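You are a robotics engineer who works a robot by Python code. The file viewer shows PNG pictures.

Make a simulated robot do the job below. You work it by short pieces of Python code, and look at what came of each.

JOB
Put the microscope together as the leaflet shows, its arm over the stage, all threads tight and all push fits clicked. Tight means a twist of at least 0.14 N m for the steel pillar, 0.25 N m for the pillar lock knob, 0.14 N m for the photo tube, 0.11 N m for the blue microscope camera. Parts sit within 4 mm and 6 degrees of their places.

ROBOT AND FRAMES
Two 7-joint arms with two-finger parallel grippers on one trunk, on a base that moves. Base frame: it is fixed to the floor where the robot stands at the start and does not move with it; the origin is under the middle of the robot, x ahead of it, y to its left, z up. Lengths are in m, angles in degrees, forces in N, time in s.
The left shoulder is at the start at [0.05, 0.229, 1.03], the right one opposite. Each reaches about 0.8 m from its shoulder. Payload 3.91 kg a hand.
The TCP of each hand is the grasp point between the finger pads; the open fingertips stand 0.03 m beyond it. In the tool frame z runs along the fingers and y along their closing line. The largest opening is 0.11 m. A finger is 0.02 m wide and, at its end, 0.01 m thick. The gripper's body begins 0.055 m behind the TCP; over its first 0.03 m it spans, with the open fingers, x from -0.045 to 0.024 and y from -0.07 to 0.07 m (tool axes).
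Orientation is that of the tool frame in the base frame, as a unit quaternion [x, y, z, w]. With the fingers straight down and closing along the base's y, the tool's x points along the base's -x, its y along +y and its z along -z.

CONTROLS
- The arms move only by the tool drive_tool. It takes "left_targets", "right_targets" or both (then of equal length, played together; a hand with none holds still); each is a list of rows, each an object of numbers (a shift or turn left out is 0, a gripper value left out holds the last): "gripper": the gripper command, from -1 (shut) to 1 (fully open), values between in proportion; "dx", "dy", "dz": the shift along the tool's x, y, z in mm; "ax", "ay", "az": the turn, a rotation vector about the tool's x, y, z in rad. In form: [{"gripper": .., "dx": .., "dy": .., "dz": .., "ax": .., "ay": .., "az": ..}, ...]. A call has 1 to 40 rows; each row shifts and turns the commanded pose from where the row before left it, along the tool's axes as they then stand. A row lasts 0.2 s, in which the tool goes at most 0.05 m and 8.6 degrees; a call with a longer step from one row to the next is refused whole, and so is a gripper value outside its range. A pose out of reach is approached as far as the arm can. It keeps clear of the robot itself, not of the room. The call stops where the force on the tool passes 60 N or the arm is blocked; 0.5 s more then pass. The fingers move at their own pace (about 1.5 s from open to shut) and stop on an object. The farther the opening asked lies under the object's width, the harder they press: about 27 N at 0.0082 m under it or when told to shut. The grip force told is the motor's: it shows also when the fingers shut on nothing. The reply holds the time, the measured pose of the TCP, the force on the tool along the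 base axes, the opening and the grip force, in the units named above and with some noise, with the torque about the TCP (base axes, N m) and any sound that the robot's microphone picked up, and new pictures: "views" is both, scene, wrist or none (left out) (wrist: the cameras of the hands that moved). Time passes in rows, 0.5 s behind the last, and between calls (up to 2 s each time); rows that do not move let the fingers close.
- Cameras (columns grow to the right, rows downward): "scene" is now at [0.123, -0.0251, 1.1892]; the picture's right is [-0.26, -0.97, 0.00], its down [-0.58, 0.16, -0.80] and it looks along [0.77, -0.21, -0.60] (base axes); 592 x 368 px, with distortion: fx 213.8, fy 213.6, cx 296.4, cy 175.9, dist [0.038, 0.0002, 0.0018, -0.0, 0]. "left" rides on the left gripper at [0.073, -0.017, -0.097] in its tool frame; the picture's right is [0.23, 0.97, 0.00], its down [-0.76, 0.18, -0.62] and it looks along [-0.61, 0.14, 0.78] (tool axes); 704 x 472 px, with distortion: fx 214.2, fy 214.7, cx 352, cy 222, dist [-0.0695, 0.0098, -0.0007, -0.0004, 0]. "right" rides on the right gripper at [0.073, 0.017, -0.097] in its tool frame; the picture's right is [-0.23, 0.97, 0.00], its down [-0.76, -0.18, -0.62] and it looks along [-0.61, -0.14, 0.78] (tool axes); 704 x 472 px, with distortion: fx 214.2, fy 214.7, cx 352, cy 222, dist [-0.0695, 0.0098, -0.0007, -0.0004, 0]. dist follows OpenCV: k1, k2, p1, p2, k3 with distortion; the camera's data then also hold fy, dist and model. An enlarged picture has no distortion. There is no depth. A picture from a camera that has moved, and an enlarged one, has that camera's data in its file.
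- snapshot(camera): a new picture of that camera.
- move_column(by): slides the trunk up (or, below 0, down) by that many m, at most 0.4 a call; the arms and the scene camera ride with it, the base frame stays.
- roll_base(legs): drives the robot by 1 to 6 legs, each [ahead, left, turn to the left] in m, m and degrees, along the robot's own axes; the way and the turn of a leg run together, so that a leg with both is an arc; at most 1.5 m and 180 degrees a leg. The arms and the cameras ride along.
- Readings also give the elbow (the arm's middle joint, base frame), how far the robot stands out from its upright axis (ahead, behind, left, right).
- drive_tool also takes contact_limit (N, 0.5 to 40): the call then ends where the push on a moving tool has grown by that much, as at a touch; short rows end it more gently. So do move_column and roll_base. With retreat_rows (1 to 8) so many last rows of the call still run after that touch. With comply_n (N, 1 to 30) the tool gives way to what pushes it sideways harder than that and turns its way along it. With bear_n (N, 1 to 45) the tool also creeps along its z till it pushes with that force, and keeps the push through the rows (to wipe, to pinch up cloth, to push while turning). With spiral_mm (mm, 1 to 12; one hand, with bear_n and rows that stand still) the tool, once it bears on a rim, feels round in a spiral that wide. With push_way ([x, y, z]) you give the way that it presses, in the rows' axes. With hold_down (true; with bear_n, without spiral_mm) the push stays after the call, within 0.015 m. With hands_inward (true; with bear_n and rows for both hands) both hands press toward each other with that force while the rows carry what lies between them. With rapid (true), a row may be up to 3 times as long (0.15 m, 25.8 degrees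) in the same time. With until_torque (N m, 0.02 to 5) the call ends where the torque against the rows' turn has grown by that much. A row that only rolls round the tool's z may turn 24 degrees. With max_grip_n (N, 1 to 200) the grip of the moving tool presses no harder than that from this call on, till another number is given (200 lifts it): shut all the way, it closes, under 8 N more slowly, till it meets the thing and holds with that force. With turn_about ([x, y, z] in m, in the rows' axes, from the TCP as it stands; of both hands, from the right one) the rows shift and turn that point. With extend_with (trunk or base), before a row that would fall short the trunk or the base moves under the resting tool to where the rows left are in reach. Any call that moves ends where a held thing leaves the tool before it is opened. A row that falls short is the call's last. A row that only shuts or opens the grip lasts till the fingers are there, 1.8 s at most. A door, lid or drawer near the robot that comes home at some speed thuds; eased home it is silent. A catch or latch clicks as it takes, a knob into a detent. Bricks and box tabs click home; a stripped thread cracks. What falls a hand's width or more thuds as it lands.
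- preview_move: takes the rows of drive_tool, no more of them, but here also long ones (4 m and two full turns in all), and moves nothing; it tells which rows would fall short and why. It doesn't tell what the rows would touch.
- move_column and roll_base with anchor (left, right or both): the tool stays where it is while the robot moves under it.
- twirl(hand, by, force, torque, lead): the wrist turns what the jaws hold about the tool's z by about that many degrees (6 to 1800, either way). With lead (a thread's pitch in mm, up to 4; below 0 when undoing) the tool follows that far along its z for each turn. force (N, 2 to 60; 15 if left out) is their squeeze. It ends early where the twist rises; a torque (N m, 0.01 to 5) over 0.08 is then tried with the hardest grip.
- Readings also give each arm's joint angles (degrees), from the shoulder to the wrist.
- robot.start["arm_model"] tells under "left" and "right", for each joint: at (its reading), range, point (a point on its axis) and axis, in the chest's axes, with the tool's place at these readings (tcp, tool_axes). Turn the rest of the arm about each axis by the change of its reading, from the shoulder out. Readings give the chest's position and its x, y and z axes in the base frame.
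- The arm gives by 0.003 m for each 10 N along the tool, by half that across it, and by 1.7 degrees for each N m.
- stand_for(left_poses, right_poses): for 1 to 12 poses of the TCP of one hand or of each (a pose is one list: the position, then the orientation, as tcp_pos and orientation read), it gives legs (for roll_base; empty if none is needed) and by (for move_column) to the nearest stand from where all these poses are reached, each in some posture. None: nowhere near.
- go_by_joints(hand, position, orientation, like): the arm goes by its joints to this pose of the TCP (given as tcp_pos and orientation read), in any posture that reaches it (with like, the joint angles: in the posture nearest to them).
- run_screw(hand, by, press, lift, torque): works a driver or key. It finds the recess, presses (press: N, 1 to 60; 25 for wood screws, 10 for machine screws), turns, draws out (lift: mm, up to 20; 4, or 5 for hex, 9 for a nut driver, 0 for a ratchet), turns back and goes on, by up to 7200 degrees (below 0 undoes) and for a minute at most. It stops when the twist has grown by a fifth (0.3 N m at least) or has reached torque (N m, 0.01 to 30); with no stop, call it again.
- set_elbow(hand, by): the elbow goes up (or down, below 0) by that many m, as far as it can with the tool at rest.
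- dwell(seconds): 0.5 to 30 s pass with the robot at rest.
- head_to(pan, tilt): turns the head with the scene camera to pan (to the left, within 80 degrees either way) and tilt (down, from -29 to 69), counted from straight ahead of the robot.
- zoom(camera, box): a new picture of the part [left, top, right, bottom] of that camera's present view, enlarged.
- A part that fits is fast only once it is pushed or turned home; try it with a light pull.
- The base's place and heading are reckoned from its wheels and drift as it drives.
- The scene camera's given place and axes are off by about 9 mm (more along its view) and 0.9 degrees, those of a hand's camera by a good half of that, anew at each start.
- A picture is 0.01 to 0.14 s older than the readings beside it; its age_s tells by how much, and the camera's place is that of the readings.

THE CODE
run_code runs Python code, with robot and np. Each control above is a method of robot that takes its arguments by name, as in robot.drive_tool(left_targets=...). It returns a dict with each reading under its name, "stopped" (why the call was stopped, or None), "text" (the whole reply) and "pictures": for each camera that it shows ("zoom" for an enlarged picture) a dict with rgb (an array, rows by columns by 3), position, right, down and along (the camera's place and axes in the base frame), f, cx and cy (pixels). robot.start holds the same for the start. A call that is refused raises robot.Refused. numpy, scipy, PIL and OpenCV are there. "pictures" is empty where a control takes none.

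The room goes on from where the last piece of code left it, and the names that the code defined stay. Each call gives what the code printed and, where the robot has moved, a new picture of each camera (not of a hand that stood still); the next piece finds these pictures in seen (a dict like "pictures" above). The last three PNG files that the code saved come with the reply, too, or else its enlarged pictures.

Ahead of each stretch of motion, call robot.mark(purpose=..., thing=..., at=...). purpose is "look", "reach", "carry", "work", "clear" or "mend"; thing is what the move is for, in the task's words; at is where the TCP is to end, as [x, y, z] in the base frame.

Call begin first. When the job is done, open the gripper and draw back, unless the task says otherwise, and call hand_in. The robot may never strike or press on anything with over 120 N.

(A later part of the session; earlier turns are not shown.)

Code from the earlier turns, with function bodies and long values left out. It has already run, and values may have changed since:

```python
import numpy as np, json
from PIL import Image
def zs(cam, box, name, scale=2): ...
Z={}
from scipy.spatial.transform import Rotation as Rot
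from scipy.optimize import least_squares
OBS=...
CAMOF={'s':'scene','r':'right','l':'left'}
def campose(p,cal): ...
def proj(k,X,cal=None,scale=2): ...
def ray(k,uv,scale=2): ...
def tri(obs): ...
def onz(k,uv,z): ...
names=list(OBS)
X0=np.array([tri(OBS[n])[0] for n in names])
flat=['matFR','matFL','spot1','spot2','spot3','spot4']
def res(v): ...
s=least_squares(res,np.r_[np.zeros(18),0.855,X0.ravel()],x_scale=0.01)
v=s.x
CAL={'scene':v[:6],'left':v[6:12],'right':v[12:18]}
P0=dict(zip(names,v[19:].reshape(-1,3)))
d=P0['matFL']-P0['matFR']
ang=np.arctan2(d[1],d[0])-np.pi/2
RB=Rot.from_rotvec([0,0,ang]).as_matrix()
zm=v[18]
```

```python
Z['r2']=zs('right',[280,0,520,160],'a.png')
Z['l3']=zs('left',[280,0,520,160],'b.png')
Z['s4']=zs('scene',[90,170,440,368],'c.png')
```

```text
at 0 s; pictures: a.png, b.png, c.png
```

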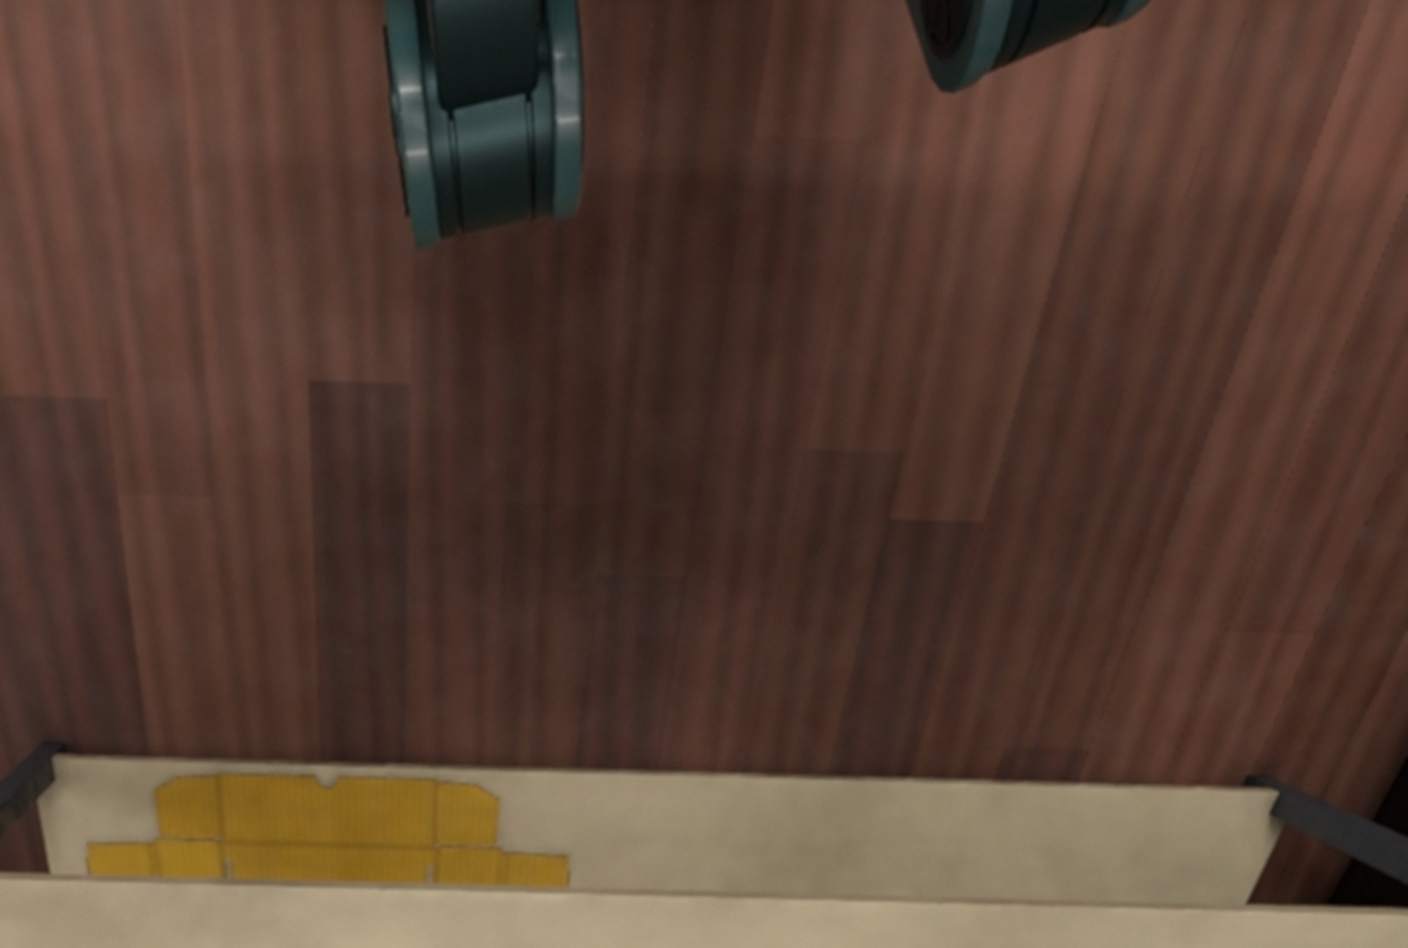

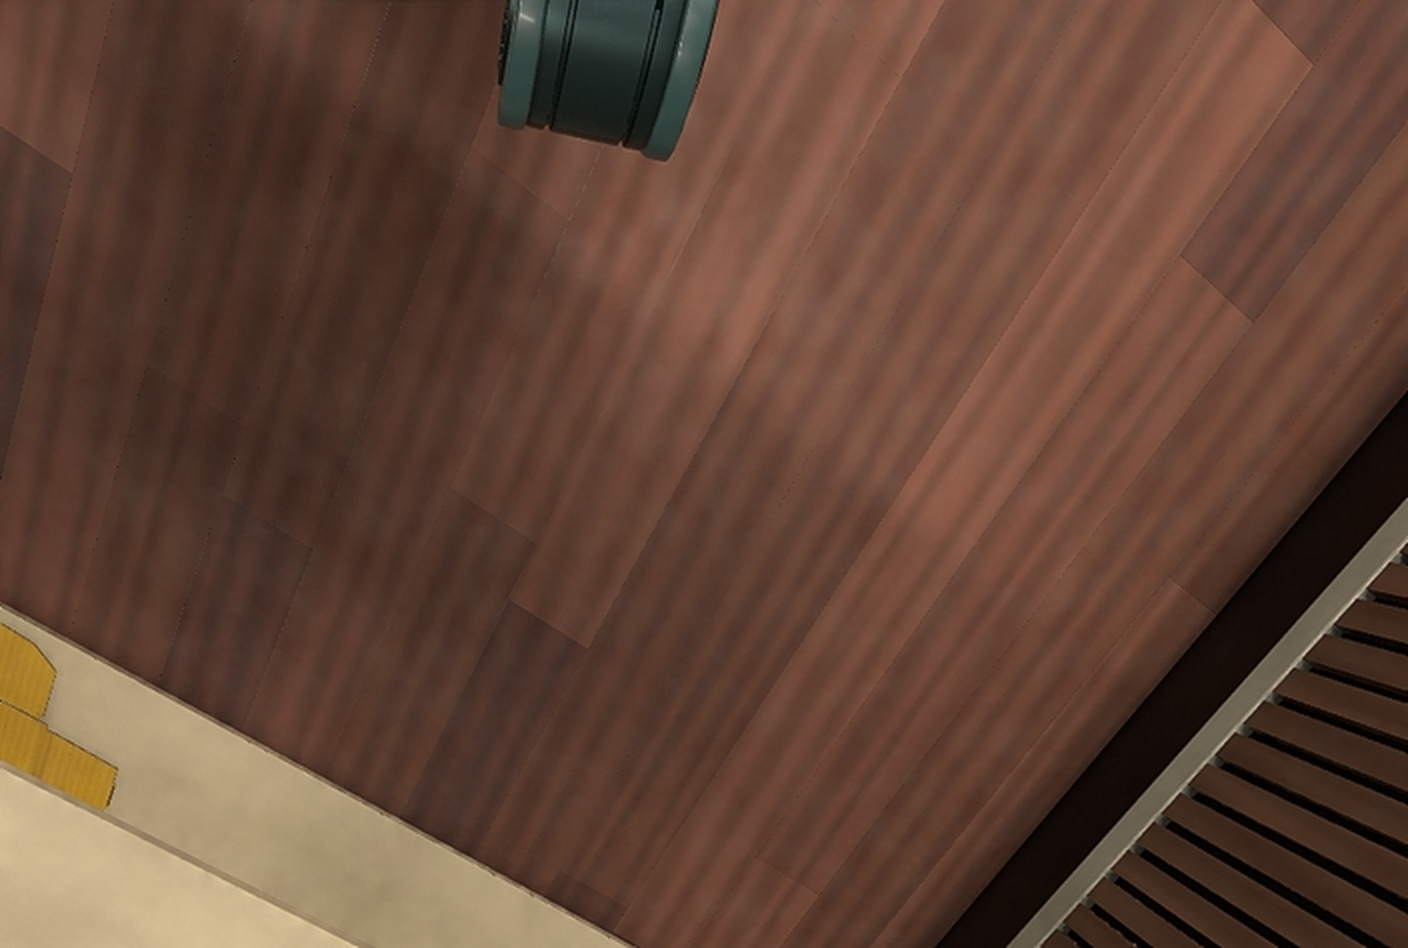

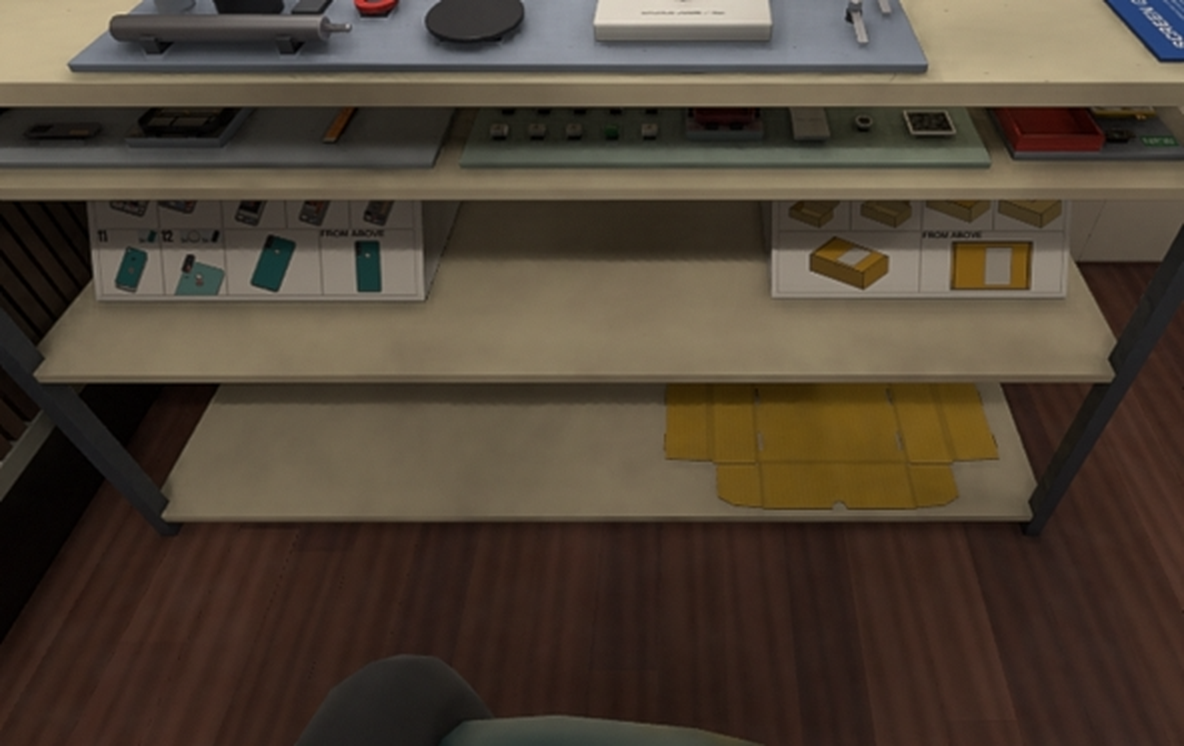

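```python
for z in (0.05,0.1,0.2,0.3):
    print(z,onz('s4',(405,655),z),onz('s4',(560,715),z),onz('s4',(740,738),z))
for uv in [(170,533),(1033,533)]:
    x=onz('s4',uv,0);print('leg',x,RB.T@x)
x=onz('s4',(600,83),0.865);print('edge',RB.T@x)
x=onz('s4',(0,640),0);print('wall',RB.T@x)
AM=robot.start['arm_model']
def fk(h,q,full=False):
    m=AM[h];R=np.eye(3);t=np.zeros(3);pts=[]
    for i in range(7):
        a=np.array(m['axis'][i]);a=a/np.linalg.norm(a);p=np.array(m['point'][i])
        pts.append(R@p+t)
        Ri=Rot.from_rotvec(a*np.radians(q[i]-m['at'][i])).as_matrix()
        t=t+R@(p-Ri@p);R=R@Ri
    T=R@np.array(m['tcp'])+t;Rt=R@np.array(m['tool_axes']).T
    return (T,Rt,pts) if full else (T,Rt)
print(fk('left',AM['left']['at'],True))
print(robot.start['text'])
```

```text
0.05 [0.5454 0.2414 0.05  ] [0.4328 0.0549 0.05  ] [ 0.3557 -0.1517  0.05  ]
0.1 [0.5269 0.2295 0.1   ] [0.4192 0.0512 0.1   ] [ 0.3454 -0.1464  0.1   ]
0.2 [0.4899 0.2057 0.2   ] [0.392  0.0436 0.2   ] [ 0.325 -0.136  0.2  ]
0.3 [0.4529 0.182  0.3   ] [0.3648 0.0361 0.3   ] [ 0.3045 -0.1255  0.3   ]
leg [0.8159 0.6045 0.    ] [0.6354 0.792  0.    ]
leg [ 0.4826 -0.6593  0.    ] [ 0.6344 -0.5149  0.    ]
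edge [0.5941 0.0723 0.865 ]
wall [0.4985 0.9466 0.    ]
(array([0.4049, 0.0993, 0.1145]), array([[-1.    , -0.0017,  0.001 ],
       [-0.0017,  1.    , -0.0003],
       [-0.001 , -0.0003, -1.    ]]), [array([0.05  , 0.1646, 0.    ]), array([0.05 , 0.229, 0.   ]), array([0.1196, 0.2676, 0.0481]), array([0.2871, 0.3398, 0.1674]), array([0.3343, 0.27  , 0.2176]), array([0.4047, 0.0993, 0.3045]), array([0.4047, 0.0993, 0.2495])])
time_s: 0.0
left_tcp_pos: [0.4051, 0.099, 1.1451]
left_orientation: [-0.001, 1.0, -0.001, 0.002]
left_contact_force: [-0.5, -0.5, 0.0]
left_wrist_torque: [0.01, 0.01, -0.03]
left_opening: 0.1099
left_grasp_force: 0.1
left_joint angles: [124.6, 24.5, -81.0, 82.5, -59.1, 115.2, -112.3]
left_elbow: [0.2868, 0.3399, 1.1965]
right_tcp_pos: [0.3549, -0.2183, 1.1734]
right_orientation: [0.0, 1.0, 0.0, 0.0]
right_contact_force: [-0.5, 0.4, -0.1]
right_wrist_torque: [0.0, -0.03, 0.02]
right_opening: 0.1097
right_grasp_force: 0.0
right_joint angles: [144.9, 43.5, -100.4, 92.4, -47.5, 115.2, -125.0]
right_elbow: [0.1876, -0.4266, 1.2223]
trunk travel left (down, up): [-0.25, 0.253]
robot x, y, heading: [-0.0017, -0.0008, 0.0]
stands out: [0.45, 0.295, 0.406, 0.495]
chest position: [0.0007, 0.0006, 1.0291]
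chest axes: [[1.0, 0.0, 0.0], [0.0, 1.0, 0.0], [0.0, 0.0, 1.0]]
head pan, tilt: [-15.0, 37.2]
at 0 s; pictures: none, as the robot has not moved
```

```python
for z in (0.0,0.1,0.2):
    print(z,onz('r2',(425,248),z),onz('r2',(575,215),z),onz('r2',(950,92),z),onz('l3',(505,128),z),onz('l3',(665,160),z))
print(tri({'r2':(950,92),'l3':(505,128)}))
def ik(h,T,R,q0,w=1e-3):
    m=AM[h];lo=np.array(m['range'])[:,0]+1;hi=np.array(m['range'])[:,1]-1
    q0=np.clip(q0,lo+.01,hi-.01)
    def f(q):
        t,r=fk(h,q);return np.r_[(t-T)*10,Rot.from_matrix(r@R.T).as_rotvec()*2,(q-q0)*w*0.1]
    s=least_squares(f,q0,bounds=(lo,hi),max_nfev=60)
    t,r=fk(h,s.x);return s.x,np.linalg.norm(t-T),np.degrees(Rot.from_matrix(r@R.T).magnitude())
def down(yaw=0,pitch=0,roll=0):
    # yaw about vertical; pitch>0 : fingers lean away from the robot
    return (Rot.from_euler('z',yaw,degrees=True)*Rot.from_euler('y',-pitch,degrees=True)*Rot.from_euler('x',roll,degrees=True)*Rot.from_quat([0,1,0,0])).as_matrix()
for adv in (0.26,0.30,0.34):
  for ch in (1.03,1.13):
    out=[]
    for h,(u,w,z) in [('left',(0.885,0.25,0.91)),('left',(0.86,0.37,0.95)),('left',(0.69,0.45,0.93)),('left',(0.81,0.01,1.12)),('left',(0.65,0.18,0.91)),('right',(0.88,-0.14,0.93)),('right',(0.81,0.01,1.12)),('right',(0.77,0.065,0.95)),('right',(0.855,0.04,0.91))]:
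        q,e,a=ik(h,np.array([u-adv,w-0.12,z-ch]),down(),np.array(AM[h]['at']))
        out.append((round(e*1000),round(q[3]),round(q[5])))
    print(adv,ch,out)
```

```text
0.0 [ 0.1882 -0.1732  0.    ] [ 0.1969 -0.0467  0.    ] [0.1941 0.254  0.    ] [0.1657 0.1102 0.    ] [0.1541 0.2392 0.    ]
0.1 [ 0.1955 -0.1753  0.1   ] [ 0.2035 -0.0588  0.1   ] [0.2009 0.2182 0.1   ] [0.1793 0.108  0.1   ] [0.1686 0.2266 0.1   ]
0.2 [ 0.2028 -0.1774  0.2   ] [ 0.2101 -0.0709  0.2   ] [0.2077 0.1823 0.2   ] [0.1928 0.1058 0.2   ] [0.183  0.2139 0.2   ]
(array([0.2234, 0.1008, 0.4276]), array([0.0001, 0.0001]))
0.26 1.03 [(0, 40, 93), (0, 54, 98), (0, 105, 99), (31, 16, 105), (0, 109, 90), (0, 46, 90), (0, 41, 109), (0, 76, 85), (0, 50, 86)]
0.26 1.13 [(0, 42, 84), (0, 59, 87), (0, 107, 85), (13, 21, 101), (0, 110, 82), (0, 49, 79), (0, 62, 95), (0, 80, 75), (0, 52, 76)]
0.3 1.03 [(0, 60, 92), (0, 70, 98), (0, 114, 100), (16, 20, 109), (0, 117, 89), (0, 64, 88), (0, 59, 106), (0, 88, 83), (0, 67, 83)]
0.3 1.13 [(0, 61, 82), (0, 74, 87), (0, 117, 85), (0, 31, 103), (0, 119, 82), (0, 67, 77), (0, 75, 94), (0, 91, 74), (0, 68, 74)]
0.34 1.03 [(0, 75, 92), (0, 83, 98), (0, 122, 101), (2, 24, 112), (0, 125, 88), (0, 78, 87), (0, 71, 104), (0, 98, 82), (0, 80, 81)]
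0.34 1.13 [(0, 76, 82), (0, 87, 86), (0, 125, 86), (0, 50, 100), (0, 126, 83), (0, 81, 76), (0, 86, 92), (0, 101, 73), (0, 81, 72)]
at 0 s; pictures: none, as the robot has not moved
```

```python
th=ang; dd=(RB@np.array([0.295,0.035,0]))[:2]-np.array([-0.0017,-0.0008])
V=np.array([[np.sin(th),-(1-np.cos(th))],[1-np.cos(th),np.sin(th)]])/th
al=np.linalg.solve(V,dd);print(al,np.degrees(th))
robot.mark(purpose='reach',thing='stage plate',at=[0.676,0.0065,0.91])
r=robot.roll_base(legs=[[float(al[0]),float(al[1]),float(np.degrees(th))]])
print(r['text'])
robot.mark(purpose='look',thing='microscope parts',at=[float(x) for x in r['left_tcp_pos']])
r=robot.head_to(pan=10,tilt=46)
print(r['text'])
```

```text
[ 0.2995 -0.0021] -14.729391457000501
time_s: 2.3
left_tcp_pos: [0.7243, -0.0395, 1.1438]
left_orientation: [0.122, 0.992, 0.0, 0.002]
left_contact_force: [0.5, 0.1, -0.5]
left_wrist_torque: [0.0, -0.01, -0.02]
left_opening: 0.1099
left_grasp_force: 0.2
left_joint angles: [124.6, 24.5, -81.0, 82.5, -59.1, 115.2, -112.3]
left_elbow: [0.6702, 0.2217, 1.1988]
right_tcp_pos: [0.5966, -0.3362, 1.1731]
right_orientation: [0.123, 0.992, 0.0, 0.0]
right_contact_force: [0.4, -0.8, 0.3]
right_wrist_torque: [0.01, -0.01, -0.02]
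right_opening: 0.1097
right_grasp_force: 0.1
right_joint angles: [144.9, 43.5, -100.4, 92.4, -47.5, 115.2, -125.0]
right_elbow: [0.3874, -0.4985, 1.2219]
trunk travel left (down, up): [-0.25, 0.253]
robot x, y, heading: [0.3075, -0.0393, -14.3]
stands out: [0.45, 0.295, 0.406, 0.495]
chest position: [0.3081, -0.0372, 1.0304]
chest axes: [[0.9696, -0.2446, -0.0002], [0.2446, 0.9696, -0.0001], [0.0002, 0.0, 1.0]]
head pan, tilt: [-15.0, 37.2]
time_s: 3.6
left_tcp_pos: [0.7247, -0.0396, 1.1439]
left_orientation: [0.122, 0.992, 0.0, 0.002]
left_contact_force: [0.5, 0.0, 0.3]
left_wrist_torque: [0.0, -0.02, 0.03]
left_opening: 0.1099
left_grasp_force: 0.0
left_joint angles: [124.6, 24.5, -81.0, 82.5, -59.1, 115.2, -112.3]
left_elbow: [0.6688, 0.2192, 1.1974]
right_tcp_pos: [0.5969, -0.3364, 1.1731]
right_orientation: [0.123, 0.992, 0.0, 0.0]
right_contact_force: [-0.4, -0.3, 0.4]
right_wrist_torque: [-0.02, 0.02, 0.04]
right_opening: 0.1097
right_grasp_force: 0.1
right_joint angles: [144.9, 43.5, -100.4, 92.4, -47.5, 115.2, -125.0]
right_elbow: [0.3874, -0.4985, 1.2219]
trunk travel left (down, up): [-0.25, 0.253]
robot x, y, heading: [0.3104, -0.0374, -14.2]
stands out: [0.45, 0.295, 0.406, 0.495]
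chest position: [0.3085, -0.0373, 1.0304]
chest axes: [[0.9696, -0.2447, 0.0], [0.2447, 0.9696, 0.0], [0.0, 0.0, 1.0]]
head pan, tilt: [9.9, 45.9]
at 4 s; pictures: scene, right, left
```

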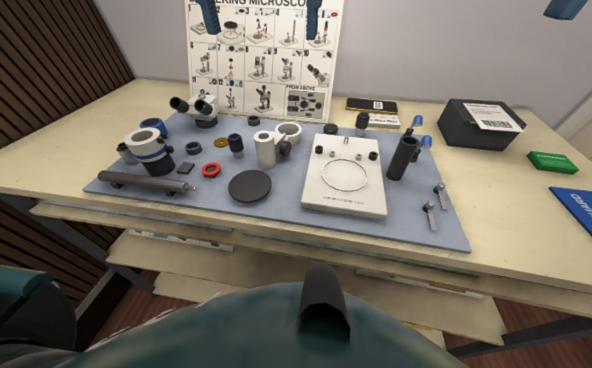

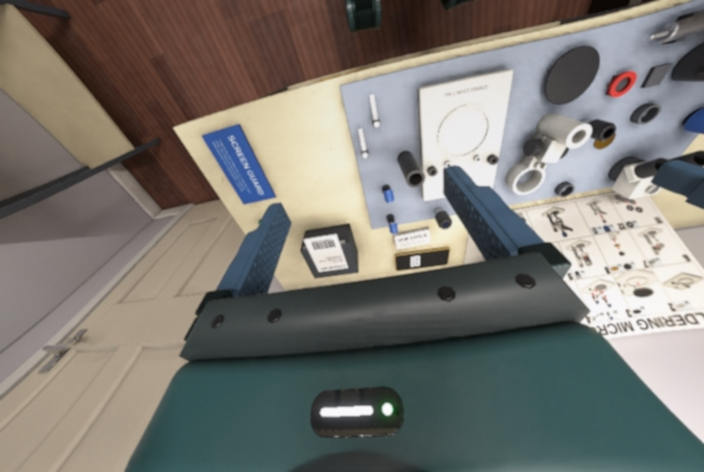

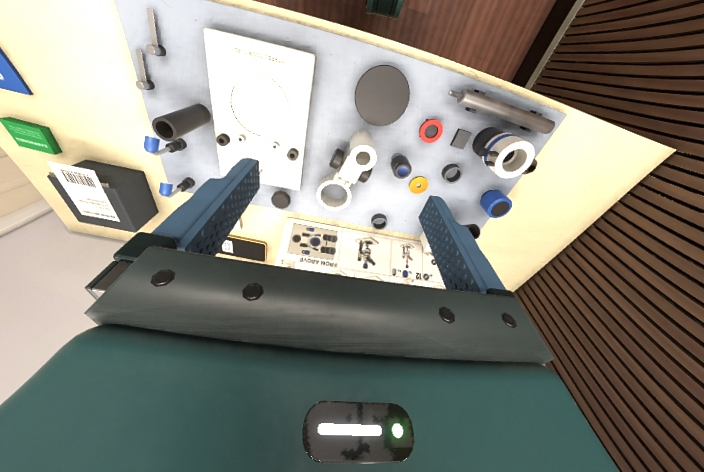

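```python
Z['s10']=zs('scene',[285,112,465,232],'a.png')
Z['r10']=zs('right',[335,60,575,240],'b.png')
Z['l10']=zs('left',[110,0,360,215],'c.png')
for k in ('s10','r10','l10'): print(k,{a:b for a,b in Z[k].items() if a!='rgb'},Z[k]['rgb'].shape)
for i in range(3):
    s=robot.snapshot(camera='left');p=s['pictures']['left'];print(p['position'],p['along'],s.get('left_tcp_pos'),s.get('time_s'))
print(s.keys(), p.keys())
```

```text
s10 {'position': array([ 0.4253, -0.0515,  1.1748]), 'right': array([-0.0744, -0.9972,  0.    ]), 'down': array([-0.7167,  0.0535, -0.6954]), 'along': array([ 0.6934, -0.0518, -0.7187]), 'f': 666.5, 'cx': 56.7, 'cy': 198.8, 'age_s': 0.066} (373, 592, 3)
r10 {'position': array([ 0.5305, -0.3013,  1.2698]), 'right': array([0.4596, 0.8881, 0.0006]), 'down': array([ 0.6938, -0.3595,  0.624 ]), 'along': array([ 0.5545, -0.2863, -0.7814]), 'f': 509.7, 'cx': 77.6, 'cy': 426.9, 'age_s': 0.067} (474, 704, 3)
l10 {'position': array([ 0.6501, -0.0396,  1.2421]), 'right': array([0.0156, 0.9999, 0.0003]), 'down': array([ 0.7815, -0.0124,  0.6238]), 'along': array([ 0.6239, -0.0095, -0.7816]), 'f': 416.5, 'cx': 609.9, 'cy': 487.0, 'age_s': 0.064} (474, 704, 3)
[ 0.6501 -0.0396  1.2421] [ 0.6239 -0.0095 -0.7816] None None
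[ 0.6501 -0.0396  1.2421] [ 0.6239 -0.0095 -0.7816] None None
[ 0.6501 -0.0396  1.2421] [ 0.6239 -0.0095 -0.7816] None None
dict_keys(['stopped', 'text', 'taken', 'pictures']) dict_keys(['position', 'right', 'down', 'along', 'f', 'cx', 'cy', 'fy', 'dist', 'model', 'age_s', 'rgb'])
at 4 s; pictures: a.png, b.png, c.png
```

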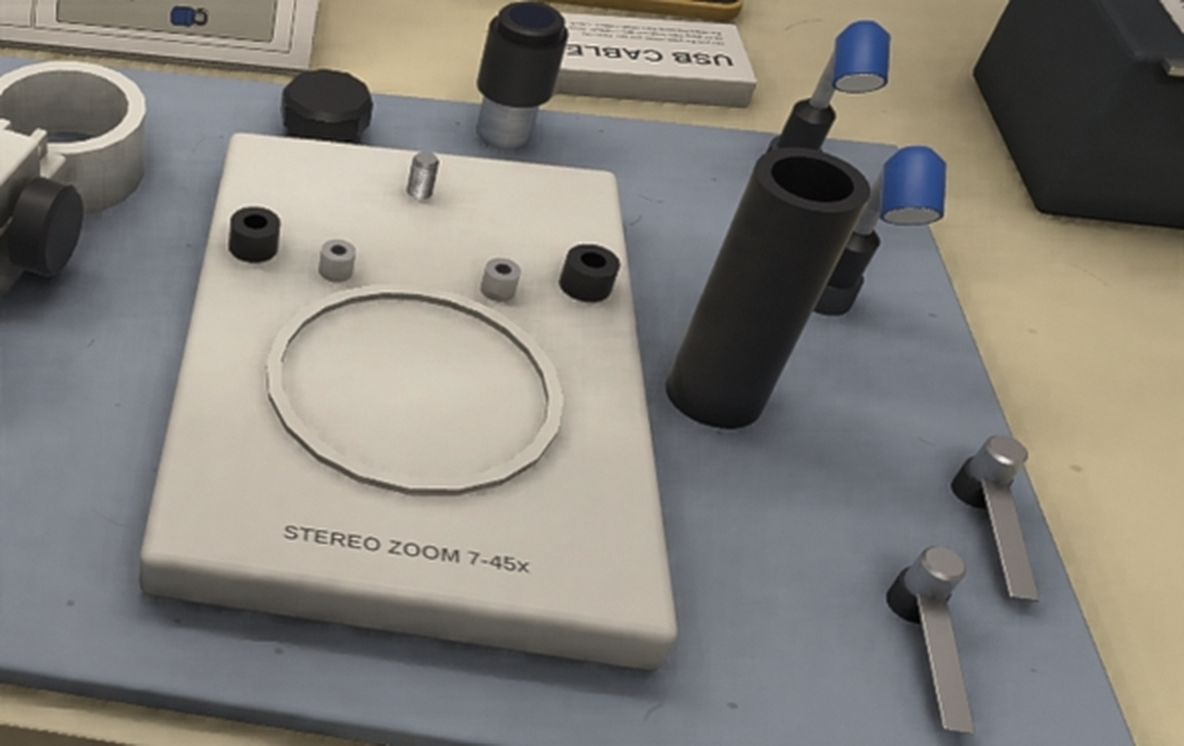

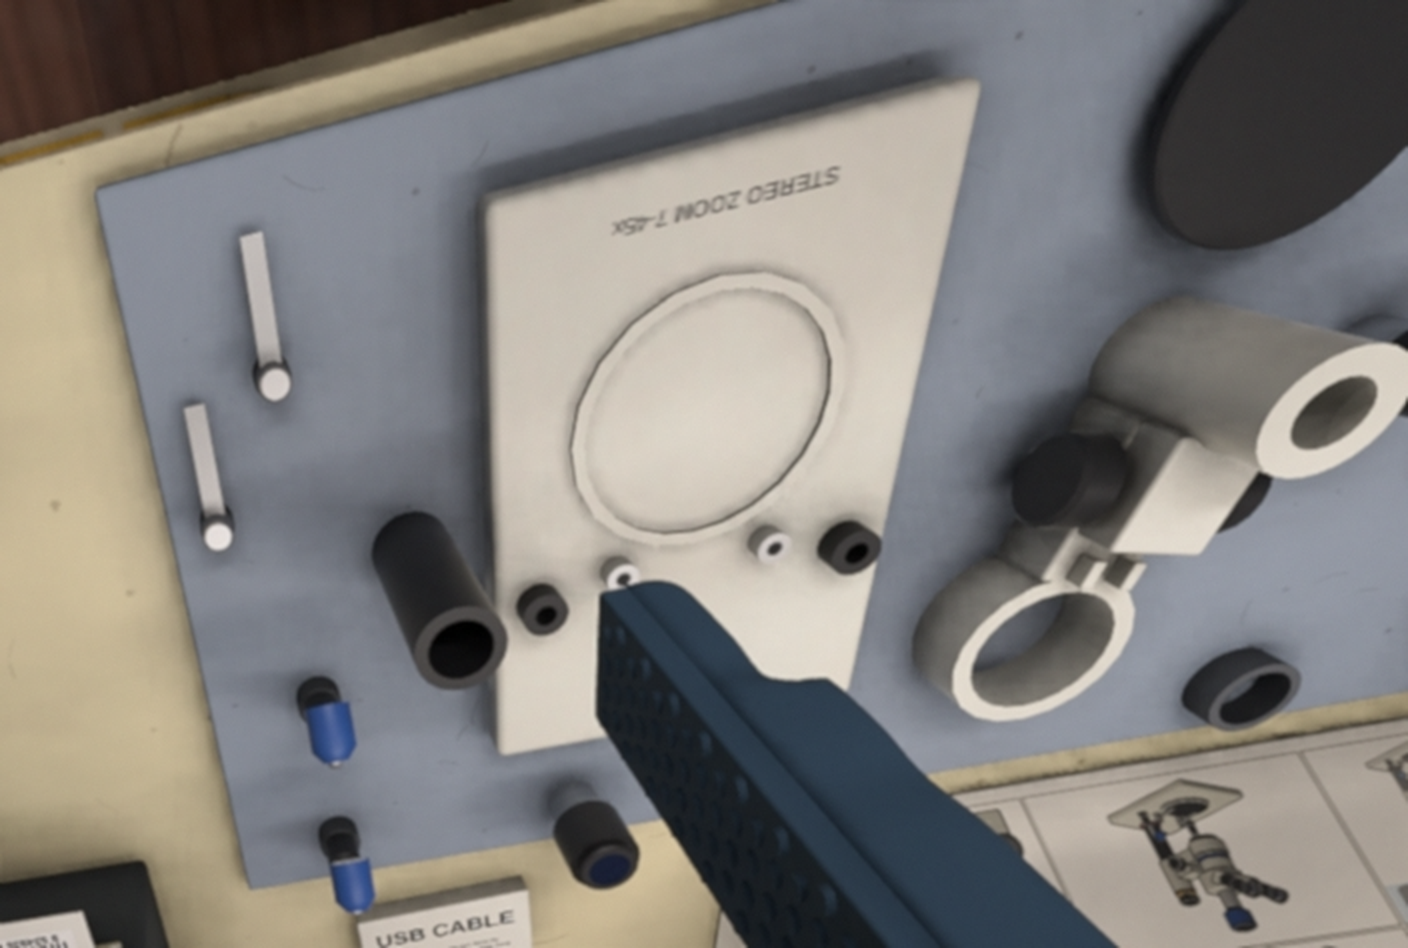

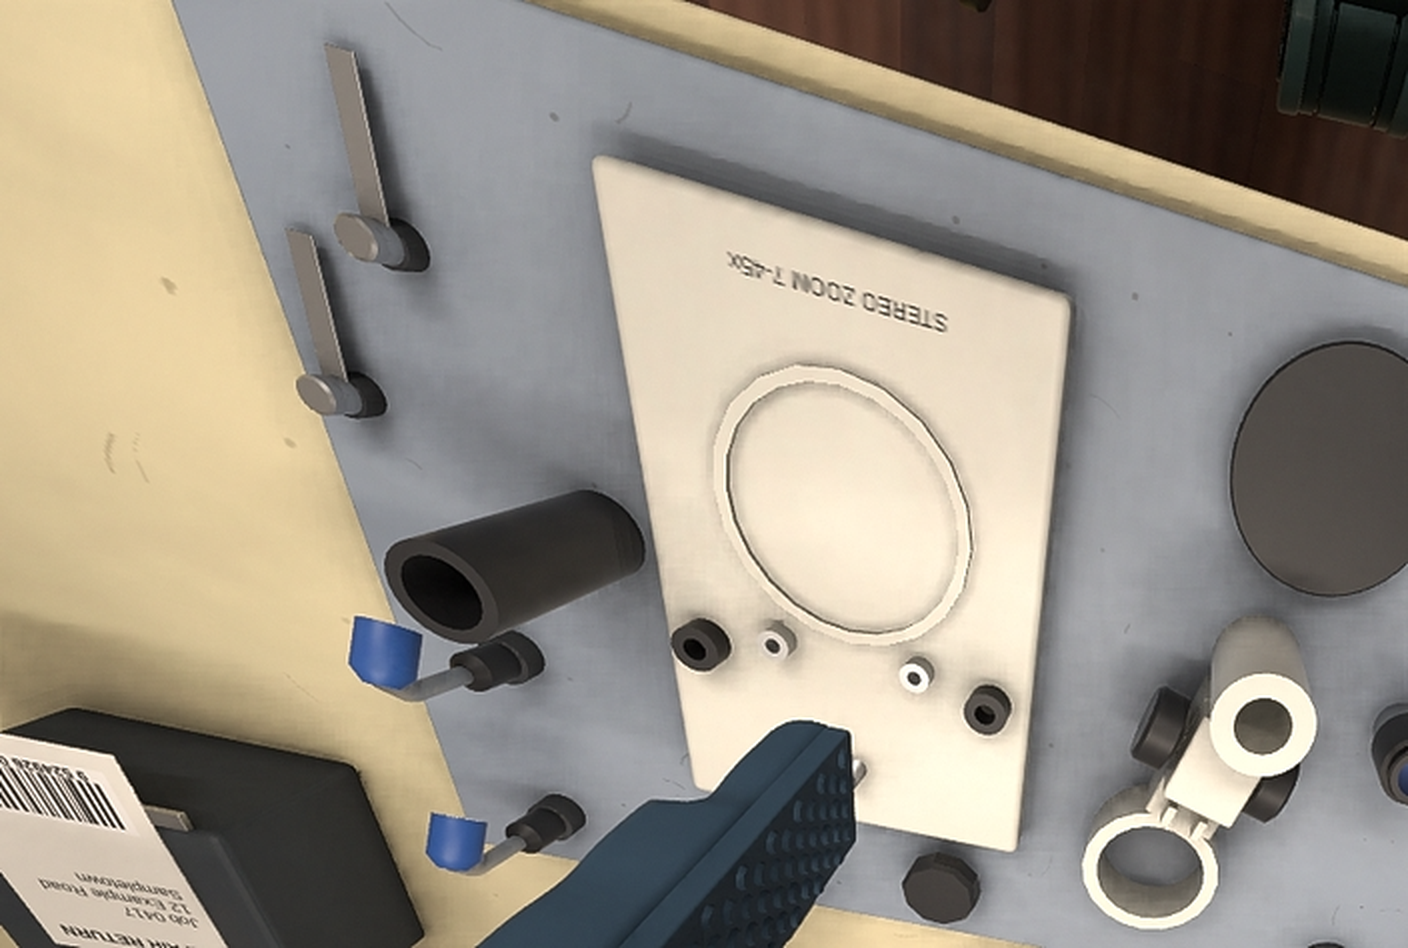

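```python
Z['s11']=zs('scene',[80,85,310,230],'a.png')
Z['l11']=zs('left',[310,55,570,245],'b.png')
Z['r11']=zs('right',[500,0,704,205],'c.png')
```

```text
at 4 s; pictures: a.png, b.png, c.png
```

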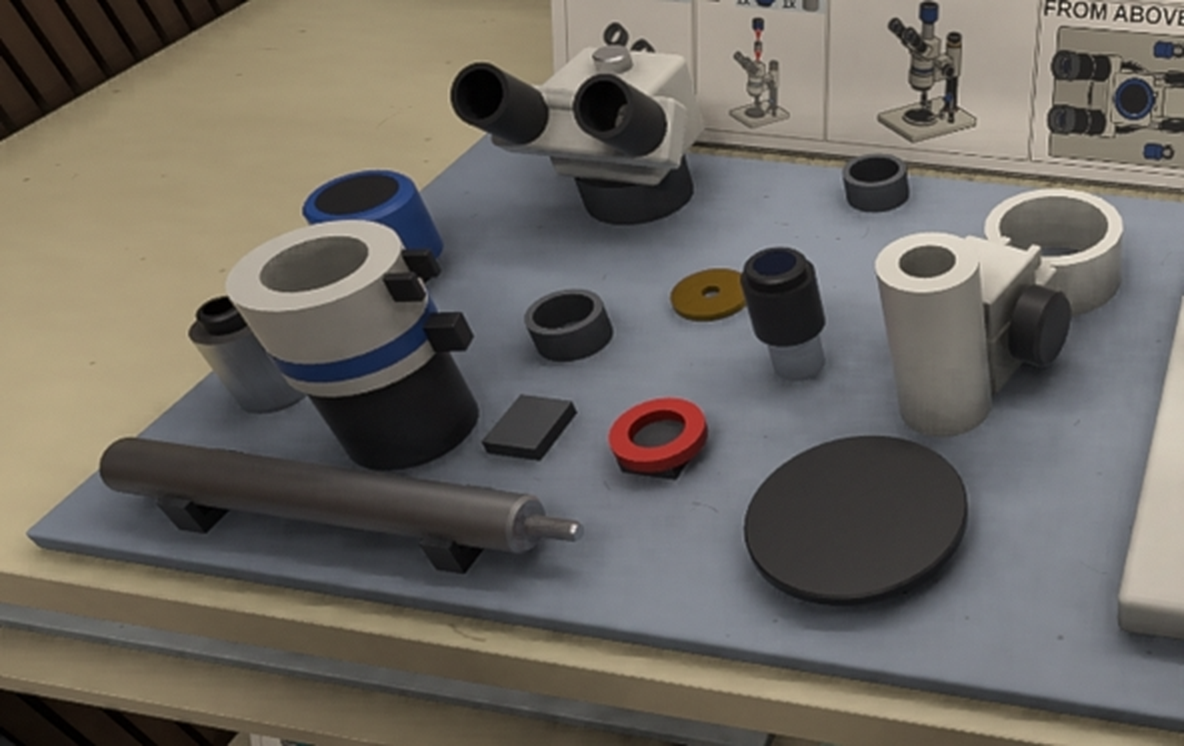

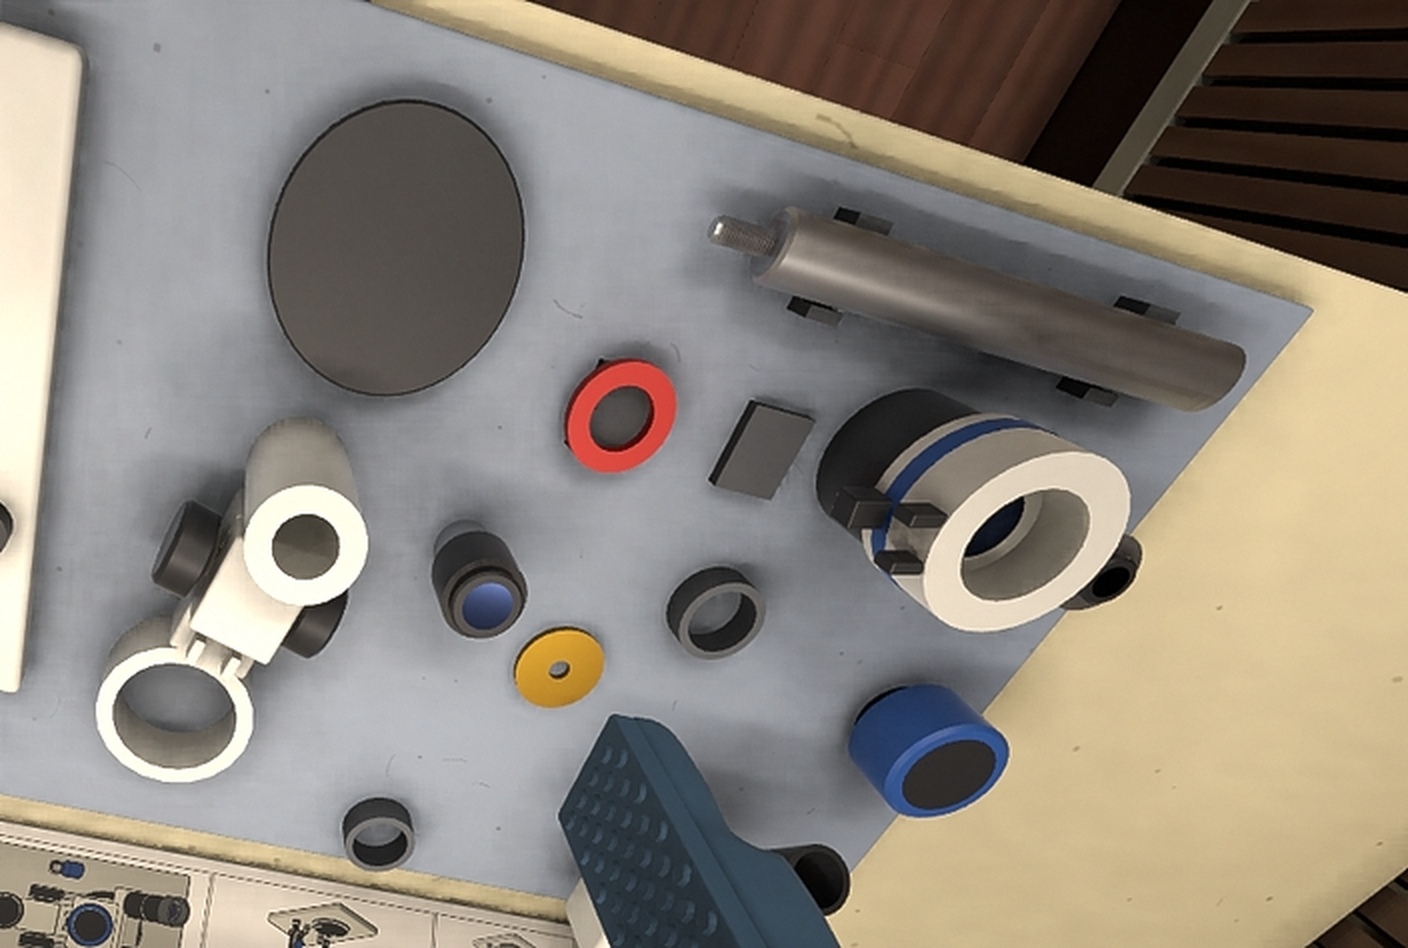

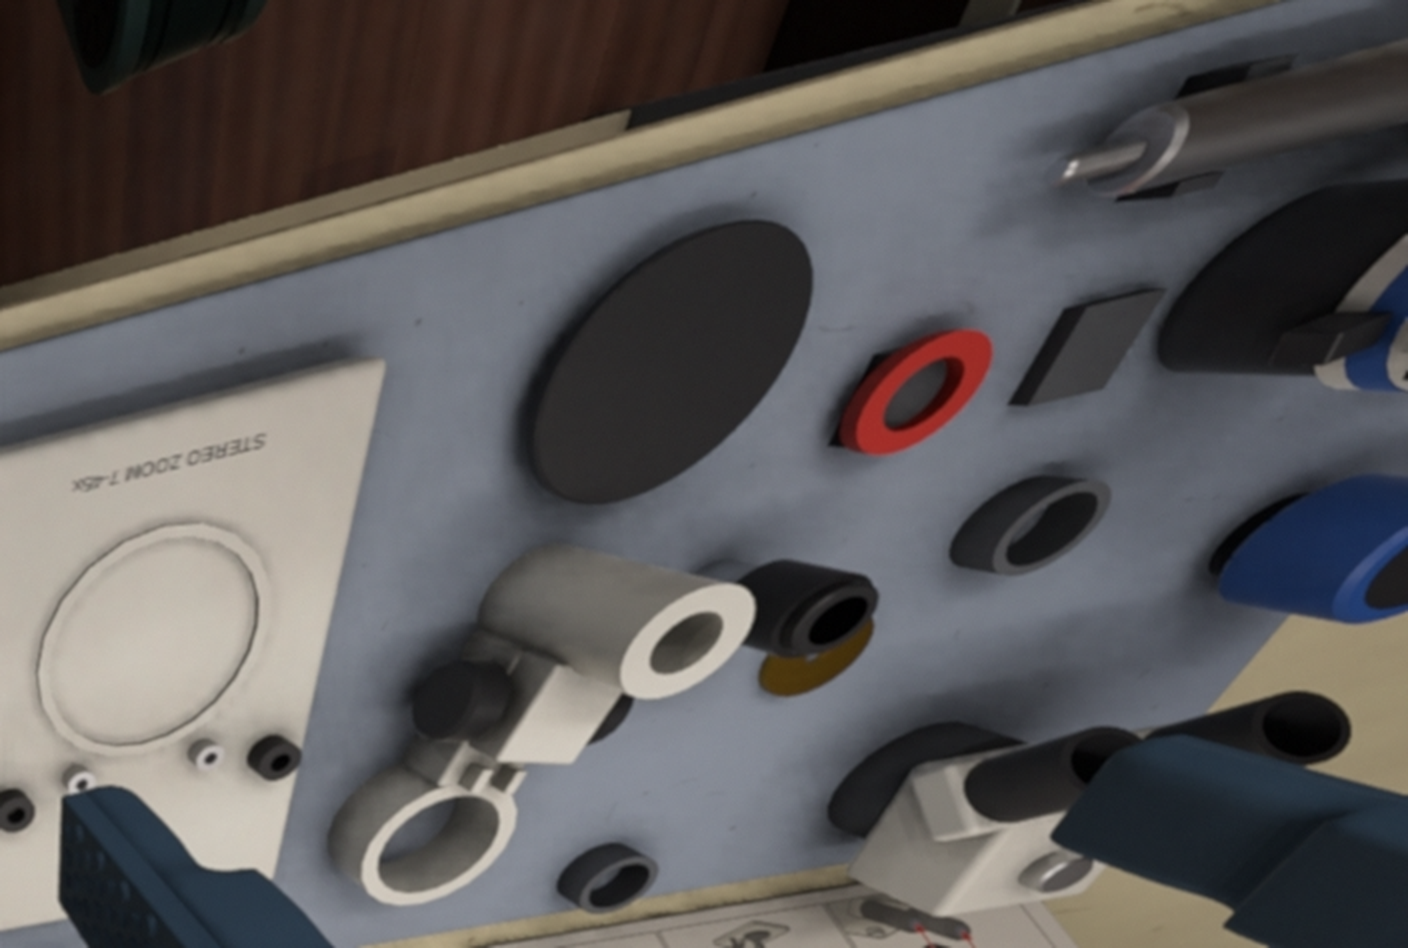

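```python
def add(n,**o): OBS.setdefault(n,{}).update(o)
add('matFR',r10=(97,188))
add('matBR',r10=(251,889),s3=(918,218))
add('matFL',s11=(28,535),l11=(1312,311))
add('clip1top',s10=(943,563),r10=(274,384),l10=(356,236))
add('clip2top',s10=(1006,451),r10=(218,536),l10=(315,393))
add('clip1tip',s10=(957,728),r10=(251,233),l10=(339,47))
add('clip2tip',s10=(1023,598),r10=(194,406),l10=(299,231))
add('spot1',s10=(732,706),r10=(415,191),l10=(554,117))
add('spot2',s10=(278,651),r10=(811,69),l10=(955,219),r11=(241,350))
add('spot3',s10=(70,603),r10=(1019,36),l10=(1135,296),s11=(1060,637),l11=(157,47),r11=(418,322))
add('spot4',l10=(1230,334),l11=(268,91),r11=(520,303),s11=(939,635))
add('lampsockR',s10=(594,260),r10=(547,615),l10=(694,648))
add('lampsockL',s10=(255,219),r10=(856,552),l10=(985,714),r11=(281,761))
add('clipsockR',s10=(505,269),r10=(624,579),l10=(773,645))
add('clipsockL',s10=(339,250),r10=(774,548),l10=(914,678),r11=(210,757))
add('piltip',s11=(575,530),l11=(717,230),r11=(1070,170))
add('red',s11=(658,429),l11=(622,417),r11=(922,393))
add('sleevetop',s10=(813,177),r10=(462,648),l10=(441,589),s3=(734,146))
add('armtop',s11=(927,261),l11=(305,546),r11=(686,642),r10=(1334,413),l10=(1262,726),s2=(766,143))
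add('washer',s11=(710,291),l11=(559,668),s2=(376,308))
add('eye1top',s11=(775,262),l11=(487,604),r11=(838,619),s2=(512,192))
add('eye2top',s10=(533,17),r10=(609,866))
add('cup1top',s11=(563,311),l11=(717,621),r11=(1052,526),s2=(131,333))
add('cup2top',s11=(875,167),l11=(379,843),r11=(619,886),r10=(1254,699),s2=(636,126))
add('zoomtop',s11=(314,264),l11=(1025,544),s1=(633,169))
add('camtop',s11=(357,193),l11=(949,773))
add('knobtop',s10=(327,93),l10=(940,890),s3=(264,204))
add('armring',s11=(1054,222),l11=(175,714),r10=(1043,652),r11=(439,845),l10=(1151,871))
add('disc',s11=(856,515),l11=(396,247))
add('studtop',s10=(425,158),s3=(372,231))
del OBS['disc']
OLD={'s1','s2','s3','r1','l1','l2'}
flat=['matFR','matFL','matBR','spot1','spot2','spot3','spot4']
def BA(OBS,verbose=True):
    global CAL,P0,zm,STN
    names=[n for n in OBS if len(OBS[n])>1]; X0=np.array([tri(OBS[n])[0] for n in names])
    def res(v):
        cal={'scene':v[:6],'left':v[6:12],'right':v[12:18]};X=v[22:].reshape(-1,3);r=[]
        Ro=Rot.from_rotvec([0,0,v[21]]).as_matrix()
        cp={k:campose(Z[k],cal[CAMOF[k[0]]]) for k in {k for n in names for k in OBS[n]}}
        for n,x in zip(names,X):
            for k,uv in OBS[n].items():
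                xx=Ro@x+np.array([v[19],v[20],0]) if k in OLD else x
                o,R=cp[k];c=(xx-o)@R;p=Z[k]
                q=(c[:2]/c[2]*p['f']+np.array([p['cx'],p['cy']])+.5)*2-.5
                r+=list((q-uv)/(3 if k in OLD else 1.5))
            if n in flat: r.append((x[2]-v[18])/0.0003)
        for c,s in (('scene',1),('left',.6),('right',.6)):
            r+=list(cal[c][:3]/(0.005*s))+list(cal[c][3:]/(0.009*s))
        r+=[v[19]/.01,v[20]/.01,v[21]/.02]
        return np.array(r)
    s=least_squares(res,np.r_[CAL['scene'],CAL['left'],CAL['right'],0.87,0,0,0,X0.ravel()],x_scale=0.01,loss='soft_l1')
    v=s.x;CAL={'scene':v[:6],'left':v[6:12],'right':v[12:18]};zm=v[18];STN=v[19:22]
    P0=dict(zip(names,v[22:].reshape(-1,3)))
    sd=np.sqrt(np.diag(np.linalg.inv(s.jac.T@s.jac)))
    print(CAL,zm,STN,s.cost,len(s.fun));print(sd[:22])
BA(OBS)
d=P0['matFL']-P0['matFR'];ang=np.arctan2(d[1],d[0])-np.pi/2;print(np.degrees(ang),np.linalg.norm(d))
RB=Rot.from_rotvec([0,0,ang]).as_matrix()
for n in P0: print(n,RB.T@P0[n],round(P0[n][2]-zm,4),{k:np.round(proj(k,P0[n])-uv,1).tolist() for k,uv in OBS[n].items() if k not in OLD})
```

```text
{'scene': array([ 0.0083, -0.001 , -0.0126,  0.0107, -0.0038, -0.0011]), 'left': array([ 0.0066,  0.    ,  0.0031, -0.0056, -0.0005,  0.0028]), 'right': array([-0.0033, -0.0013, -0.0016,  0.0022,  0.0009,  0.0028])} 0.862869578519964 [-0.0063 -0.0005 -0.0023] 58.21211396430739 306
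[0.0017 0.0021 0.0022 0.0015 0.003  0.0025 0.002  0.0023 0.0028 0.0018 0.0024 0.0028 0.0023 0.0022 0.0027 0.0017 0.0027 0.0028 0.0046 0.0027 0.0013
 0.0013]
-14.687921058346323 0.6948106523060911
matFR [ 0.6197 -0.1862  0.8628] -0.0 {'r10': [-0.4, -0.0]}
clip1top [ 0.6884 -0.1383  0.8839] 0.0211 {'s10': [-0.0, -0.1], 'r10': [0.6, -0.2], 'l10': [-0.4, 0.2]}
clip2top [ 0.7379 -0.168   0.8841] 0.0212 {'s10': [1.1, -1.6], 'r10': [-0.2, -0.7], 'l10': [0.8, -0.3]}
clip1tip [ 0.6436 -0.1379  0.8685] 0.0057 {'s10': [0.2, 1.7], 'r10': [0.6, 1.0], 'l10': [0.2, -0.2]}
clip2tip [ 0.6935 -0.168   0.8682] 0.0053 {'s10': [0.4, -0.5], 'r10': [-0.1, -0.2], 'l10': [0.5, -0.2]}
matFL [0.6197 0.5086 0.8628] -0.0 {'s11': [-0.0, -1.5], 'l11': [0.3, -0.3]}
piltip [0.6465 0.2862 0.8812] 0.0183 {'s11': [0.2, -0.2], 'l11': [0.5, -0.7], 'r11': [-5.0, -0.4]}
red [0.7067 0.2849 0.8761] 0.0132 {'s11': [-0.4, 0.4], 'l11': [-1.5, 0.4], 'r11': [0.6, 0.1]}
spot1 [ 0.6444 -0.082   0.8629] -0.0 {'s10': [-0.5, -0.8], 'r10': [-0.3, 0.4], 'l10': [0.2, -0.9]}
spot2 [0.6391 0.0427 0.863 ] 0.0001 {'s10': [0.4, 0.1], 'r10': [-0.2, -0.3], 'l10': [0.7, 0.4], 'r11': [0.1, 0.2]}
spot3 [0.6447 0.1047 0.863 ] 0.0001 {'s10': [0.1, -0.1], 'r10': [-0.3, -0.6], 'l10': [0.1, 0.4], 's11': [0.0, 0.5], 'l11': [-0.0, 0.7], 'r11': [-0.1, -0.2]}
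spot4 [0.6469 0.1397 0.8628] -0.0001 {'l10': [0.5, -0.1], 'l11': [-0.3, 0.3], 'r11': [0.9, -0.9], 's11': [27.4, -16.7]}
lampsockR [ 0.7945 -0.0466  0.8948] 0.0319 {'s10': [-0.2, -0.7], 'r10': [-0.9, 0.1], 'l10': [0.5, -0.7]}
lampsockL [0.7946 0.069  0.8949] 0.032 {'s10': [0.3, 1.7], 'r10': [1.3, 0.9], 'l10': [-0.1, -0.7], 'r11': [-0.4, 0.9]}
clipsockR [ 0.7868 -0.0167  0.8926] 0.0297 {'s10': [-1.8, -0.7], 'r10': [-0.7, -0.1], 'l10': [-0.1, -0.6]}
clipsockL [0.7869 0.039  0.8925] 0.0296 {'s10': [-0.4, -0.3], 'r10': [0.1, 0.1], 'l10': [0.2, -1.1], 'r11': [-0.1, 0.9]}
matBR [ 0.9368 -0.1861  0.8628] -0.0 {'r10': [0.5, -0.3]}
sleevetop [ 0.768  -0.0923  0.9536] 0.0907 {'s10': [-0.2, 0.7], 'r10': [0.0, -0.3], 'l10': [-0.2, 0.6]}
armtop [0.7555 0.1785 0.9382] 0.0753 {'s11': [0.2, 0.3], 'l11': [-0.1, 0.2], 'r11': [0.1, 0.7], 'r10': [0.1, -0.3], 'l10': [0.5, -0.3]}
washer [0.8096 0.3112 0.8674] 0.0045 {'s11': [0.2, 0.1], 'l11': [0.5, 0.1]}
eye1top [0.768  0.2497 0.9198] 0.0569 {'s11': [-0.1, 1.0], 'l11': [-1.0, 0.3], 'r11': [0.6, 0.2]}
eye2top [ 0.9113 -0.025   0.9188] 0.056 {'s10': [0.1, 0.2], 'r10': [0.2, 0.2]}
cup1top [0.7681 0.3595 0.8799] 0.017 {'s11': [1.0, 0.0], 'l11': [4.0, -1.1], 'r11': [0.2, 1.7]}
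cup2top [0.9127 0.2616 0.8796] 0.0167 {'s11': [-0.4, 1.2], 'l11': [0.0, 0.5], 'r11': [-0.5, 0.1], 'r10': [0.6, -0.1]}
zoomtop [0.6979 0.3944 0.9489] 0.0861 {'s11': [-0.5, 0.3], 'l11': [-0.5, -0.0]}
camtop [0.7969 0.4684 0.9113] 0.0484 {'s11': [-0.6, -0.1], 'l11': [-0.5, -0.1]}
knobtop [0.8988 0.0502 0.8834] 0.0205 {'s10': [0.0, 1.0], 'l10': [-0.6, 0.5]}
armring [0.8559 0.1516 0.8944] 0.0315 {'s11': [-0.4, 1.6], 'l11': [-0.7, 1.9], 'r10': [0.5, -1.5], 'r11': [-0.0, -0.1], 'l10': [-1.0, 0.9]}
studtop [0.8394 0.0115 0.8978] 0.035 {'s10': [0.1, -0.0]}
at 4 s; pictures: none, as the robot has not moved
```

```python
import cv2
from scipy.ndimage import map_coordinates, gaussian_filter
del OBS['spot4']['s11']
def B2W(x): return RB@np.asarray(x,float)
def W2B(x): return RB.T@np.asarray(x,float)
CNT=[100]
def look(cam,Xb,half,name=None,minw=None):
    """enlarged picture about a bench-frame point; half = half width in m"""
    p=robot.snapshot(camera=cam)['pictures'][cam]
    o,R=campose(p,CAL[cam]);X=B2W(Xb)
    pts=np.array([X+half*np.array(s) for s in [(1,0,0),(-1,0,0),(0,1,0),(0,-1,0),(0,0,1),(0,0,-1)]])
    c=(pts-o)@R
    K=np.array([[p['f'],0,p['cx']],[0,p['fy'],p['cy']],[0,0,1]])
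    uv=cv2.projectPoints(c,np.zeros(3),np.zeros(3),K,np.array(p['dist'],float))[0][:,0]
    H,W=p['rgb'].shape[:2];lo=uv.min(0);hi=uv.max(0);m=(lo+hi)/2;s=np.maximum(hi-lo,[W/8,H/8])
    box=[max(0,m[0]-s[0]/2),max(0,m[1]-s[1]/2),min(W,m[0]+s[0]/2),min(H,m[1]+s[1]/2)]
    CNT[0]+=1;k=cam[0]+str(CNT[0])
    Z[k]=robot.zoom(camera=cam,box=[int(round(b)) for b in box])['pictures']['zoom']
    if name: show(k,name)
    return k
def img2(k):
    im=Z[k]['rgb'];return cv2.resize(np.ascontiguousarray(im),None,fx=2,fy=2,interpolation=cv2.INTER_CUBIC)
def circ(c,r,n=(0,0,1),N=90):
    n=np.array(n,float);n/=np.linalg.norm(n);a=np.cross([0,1,0],n) if abs(n[1])<.9 else np.cross([0,0,1],n);a/=np.linalg.norm(a);b=np.cross(n,a)
    t=np.linspace(0,2*np.pi,N,endpoint=False)
    return np.asarray(c)+r*(np.cos(t)[:,None]*a+np.sin(t)[:,None]*b)
def pj(k,Xb): return proj(k,np.asarray(Xb)@RB.T)
def show(k,name,curves=(),gamma=1.0,ret=False):
    im=img2(k)
    if gamma!=1: im=(255*(im/255.)**gamma).astype(np.uint8)
    cols=[(255,0,0),(0,255,0),(0,200,255),(255,255,0),(255,0,255)]
    for i,cv in enumerate(curves):
        for q in pj(k,np.atleast_2d(cv)):
            if np.all(np.abs(q)<5000): cv2.circle(im,(int(round(q[0]*16)),int(round(q[1]*16))),22,cols[i%5],-1,cv2.LINE_AA,4)
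    if ret: return im
    Image.fromarray(im).save(name)
def onzb(k,uv,z): return W2B(onz(k,uv,z))
def trib(o):
    x,e=tri(o);return W2B(x),e
k1=look('scene',[0.675,0.188,0.875],0.055,'a.png')
k2=look('left',[0.675,0.188,0.875],0.055,'b.png')
k3=look('scene',[0.745,0.011,0.885],0.07,'c.png')
k4=look('left',[0.745,0.011,0.885],0.07)
k5=look('right',[0.745,0.011,0.885],0.07)
k6=look('right',[0.675,0.188,0.875],0.055)
print(k1,k2,k3,k4,k5,k6)
```

```text
s101 l102 s103 l104 r105 r106
at 4 s; pictures: a.png, b.png, c.png
```

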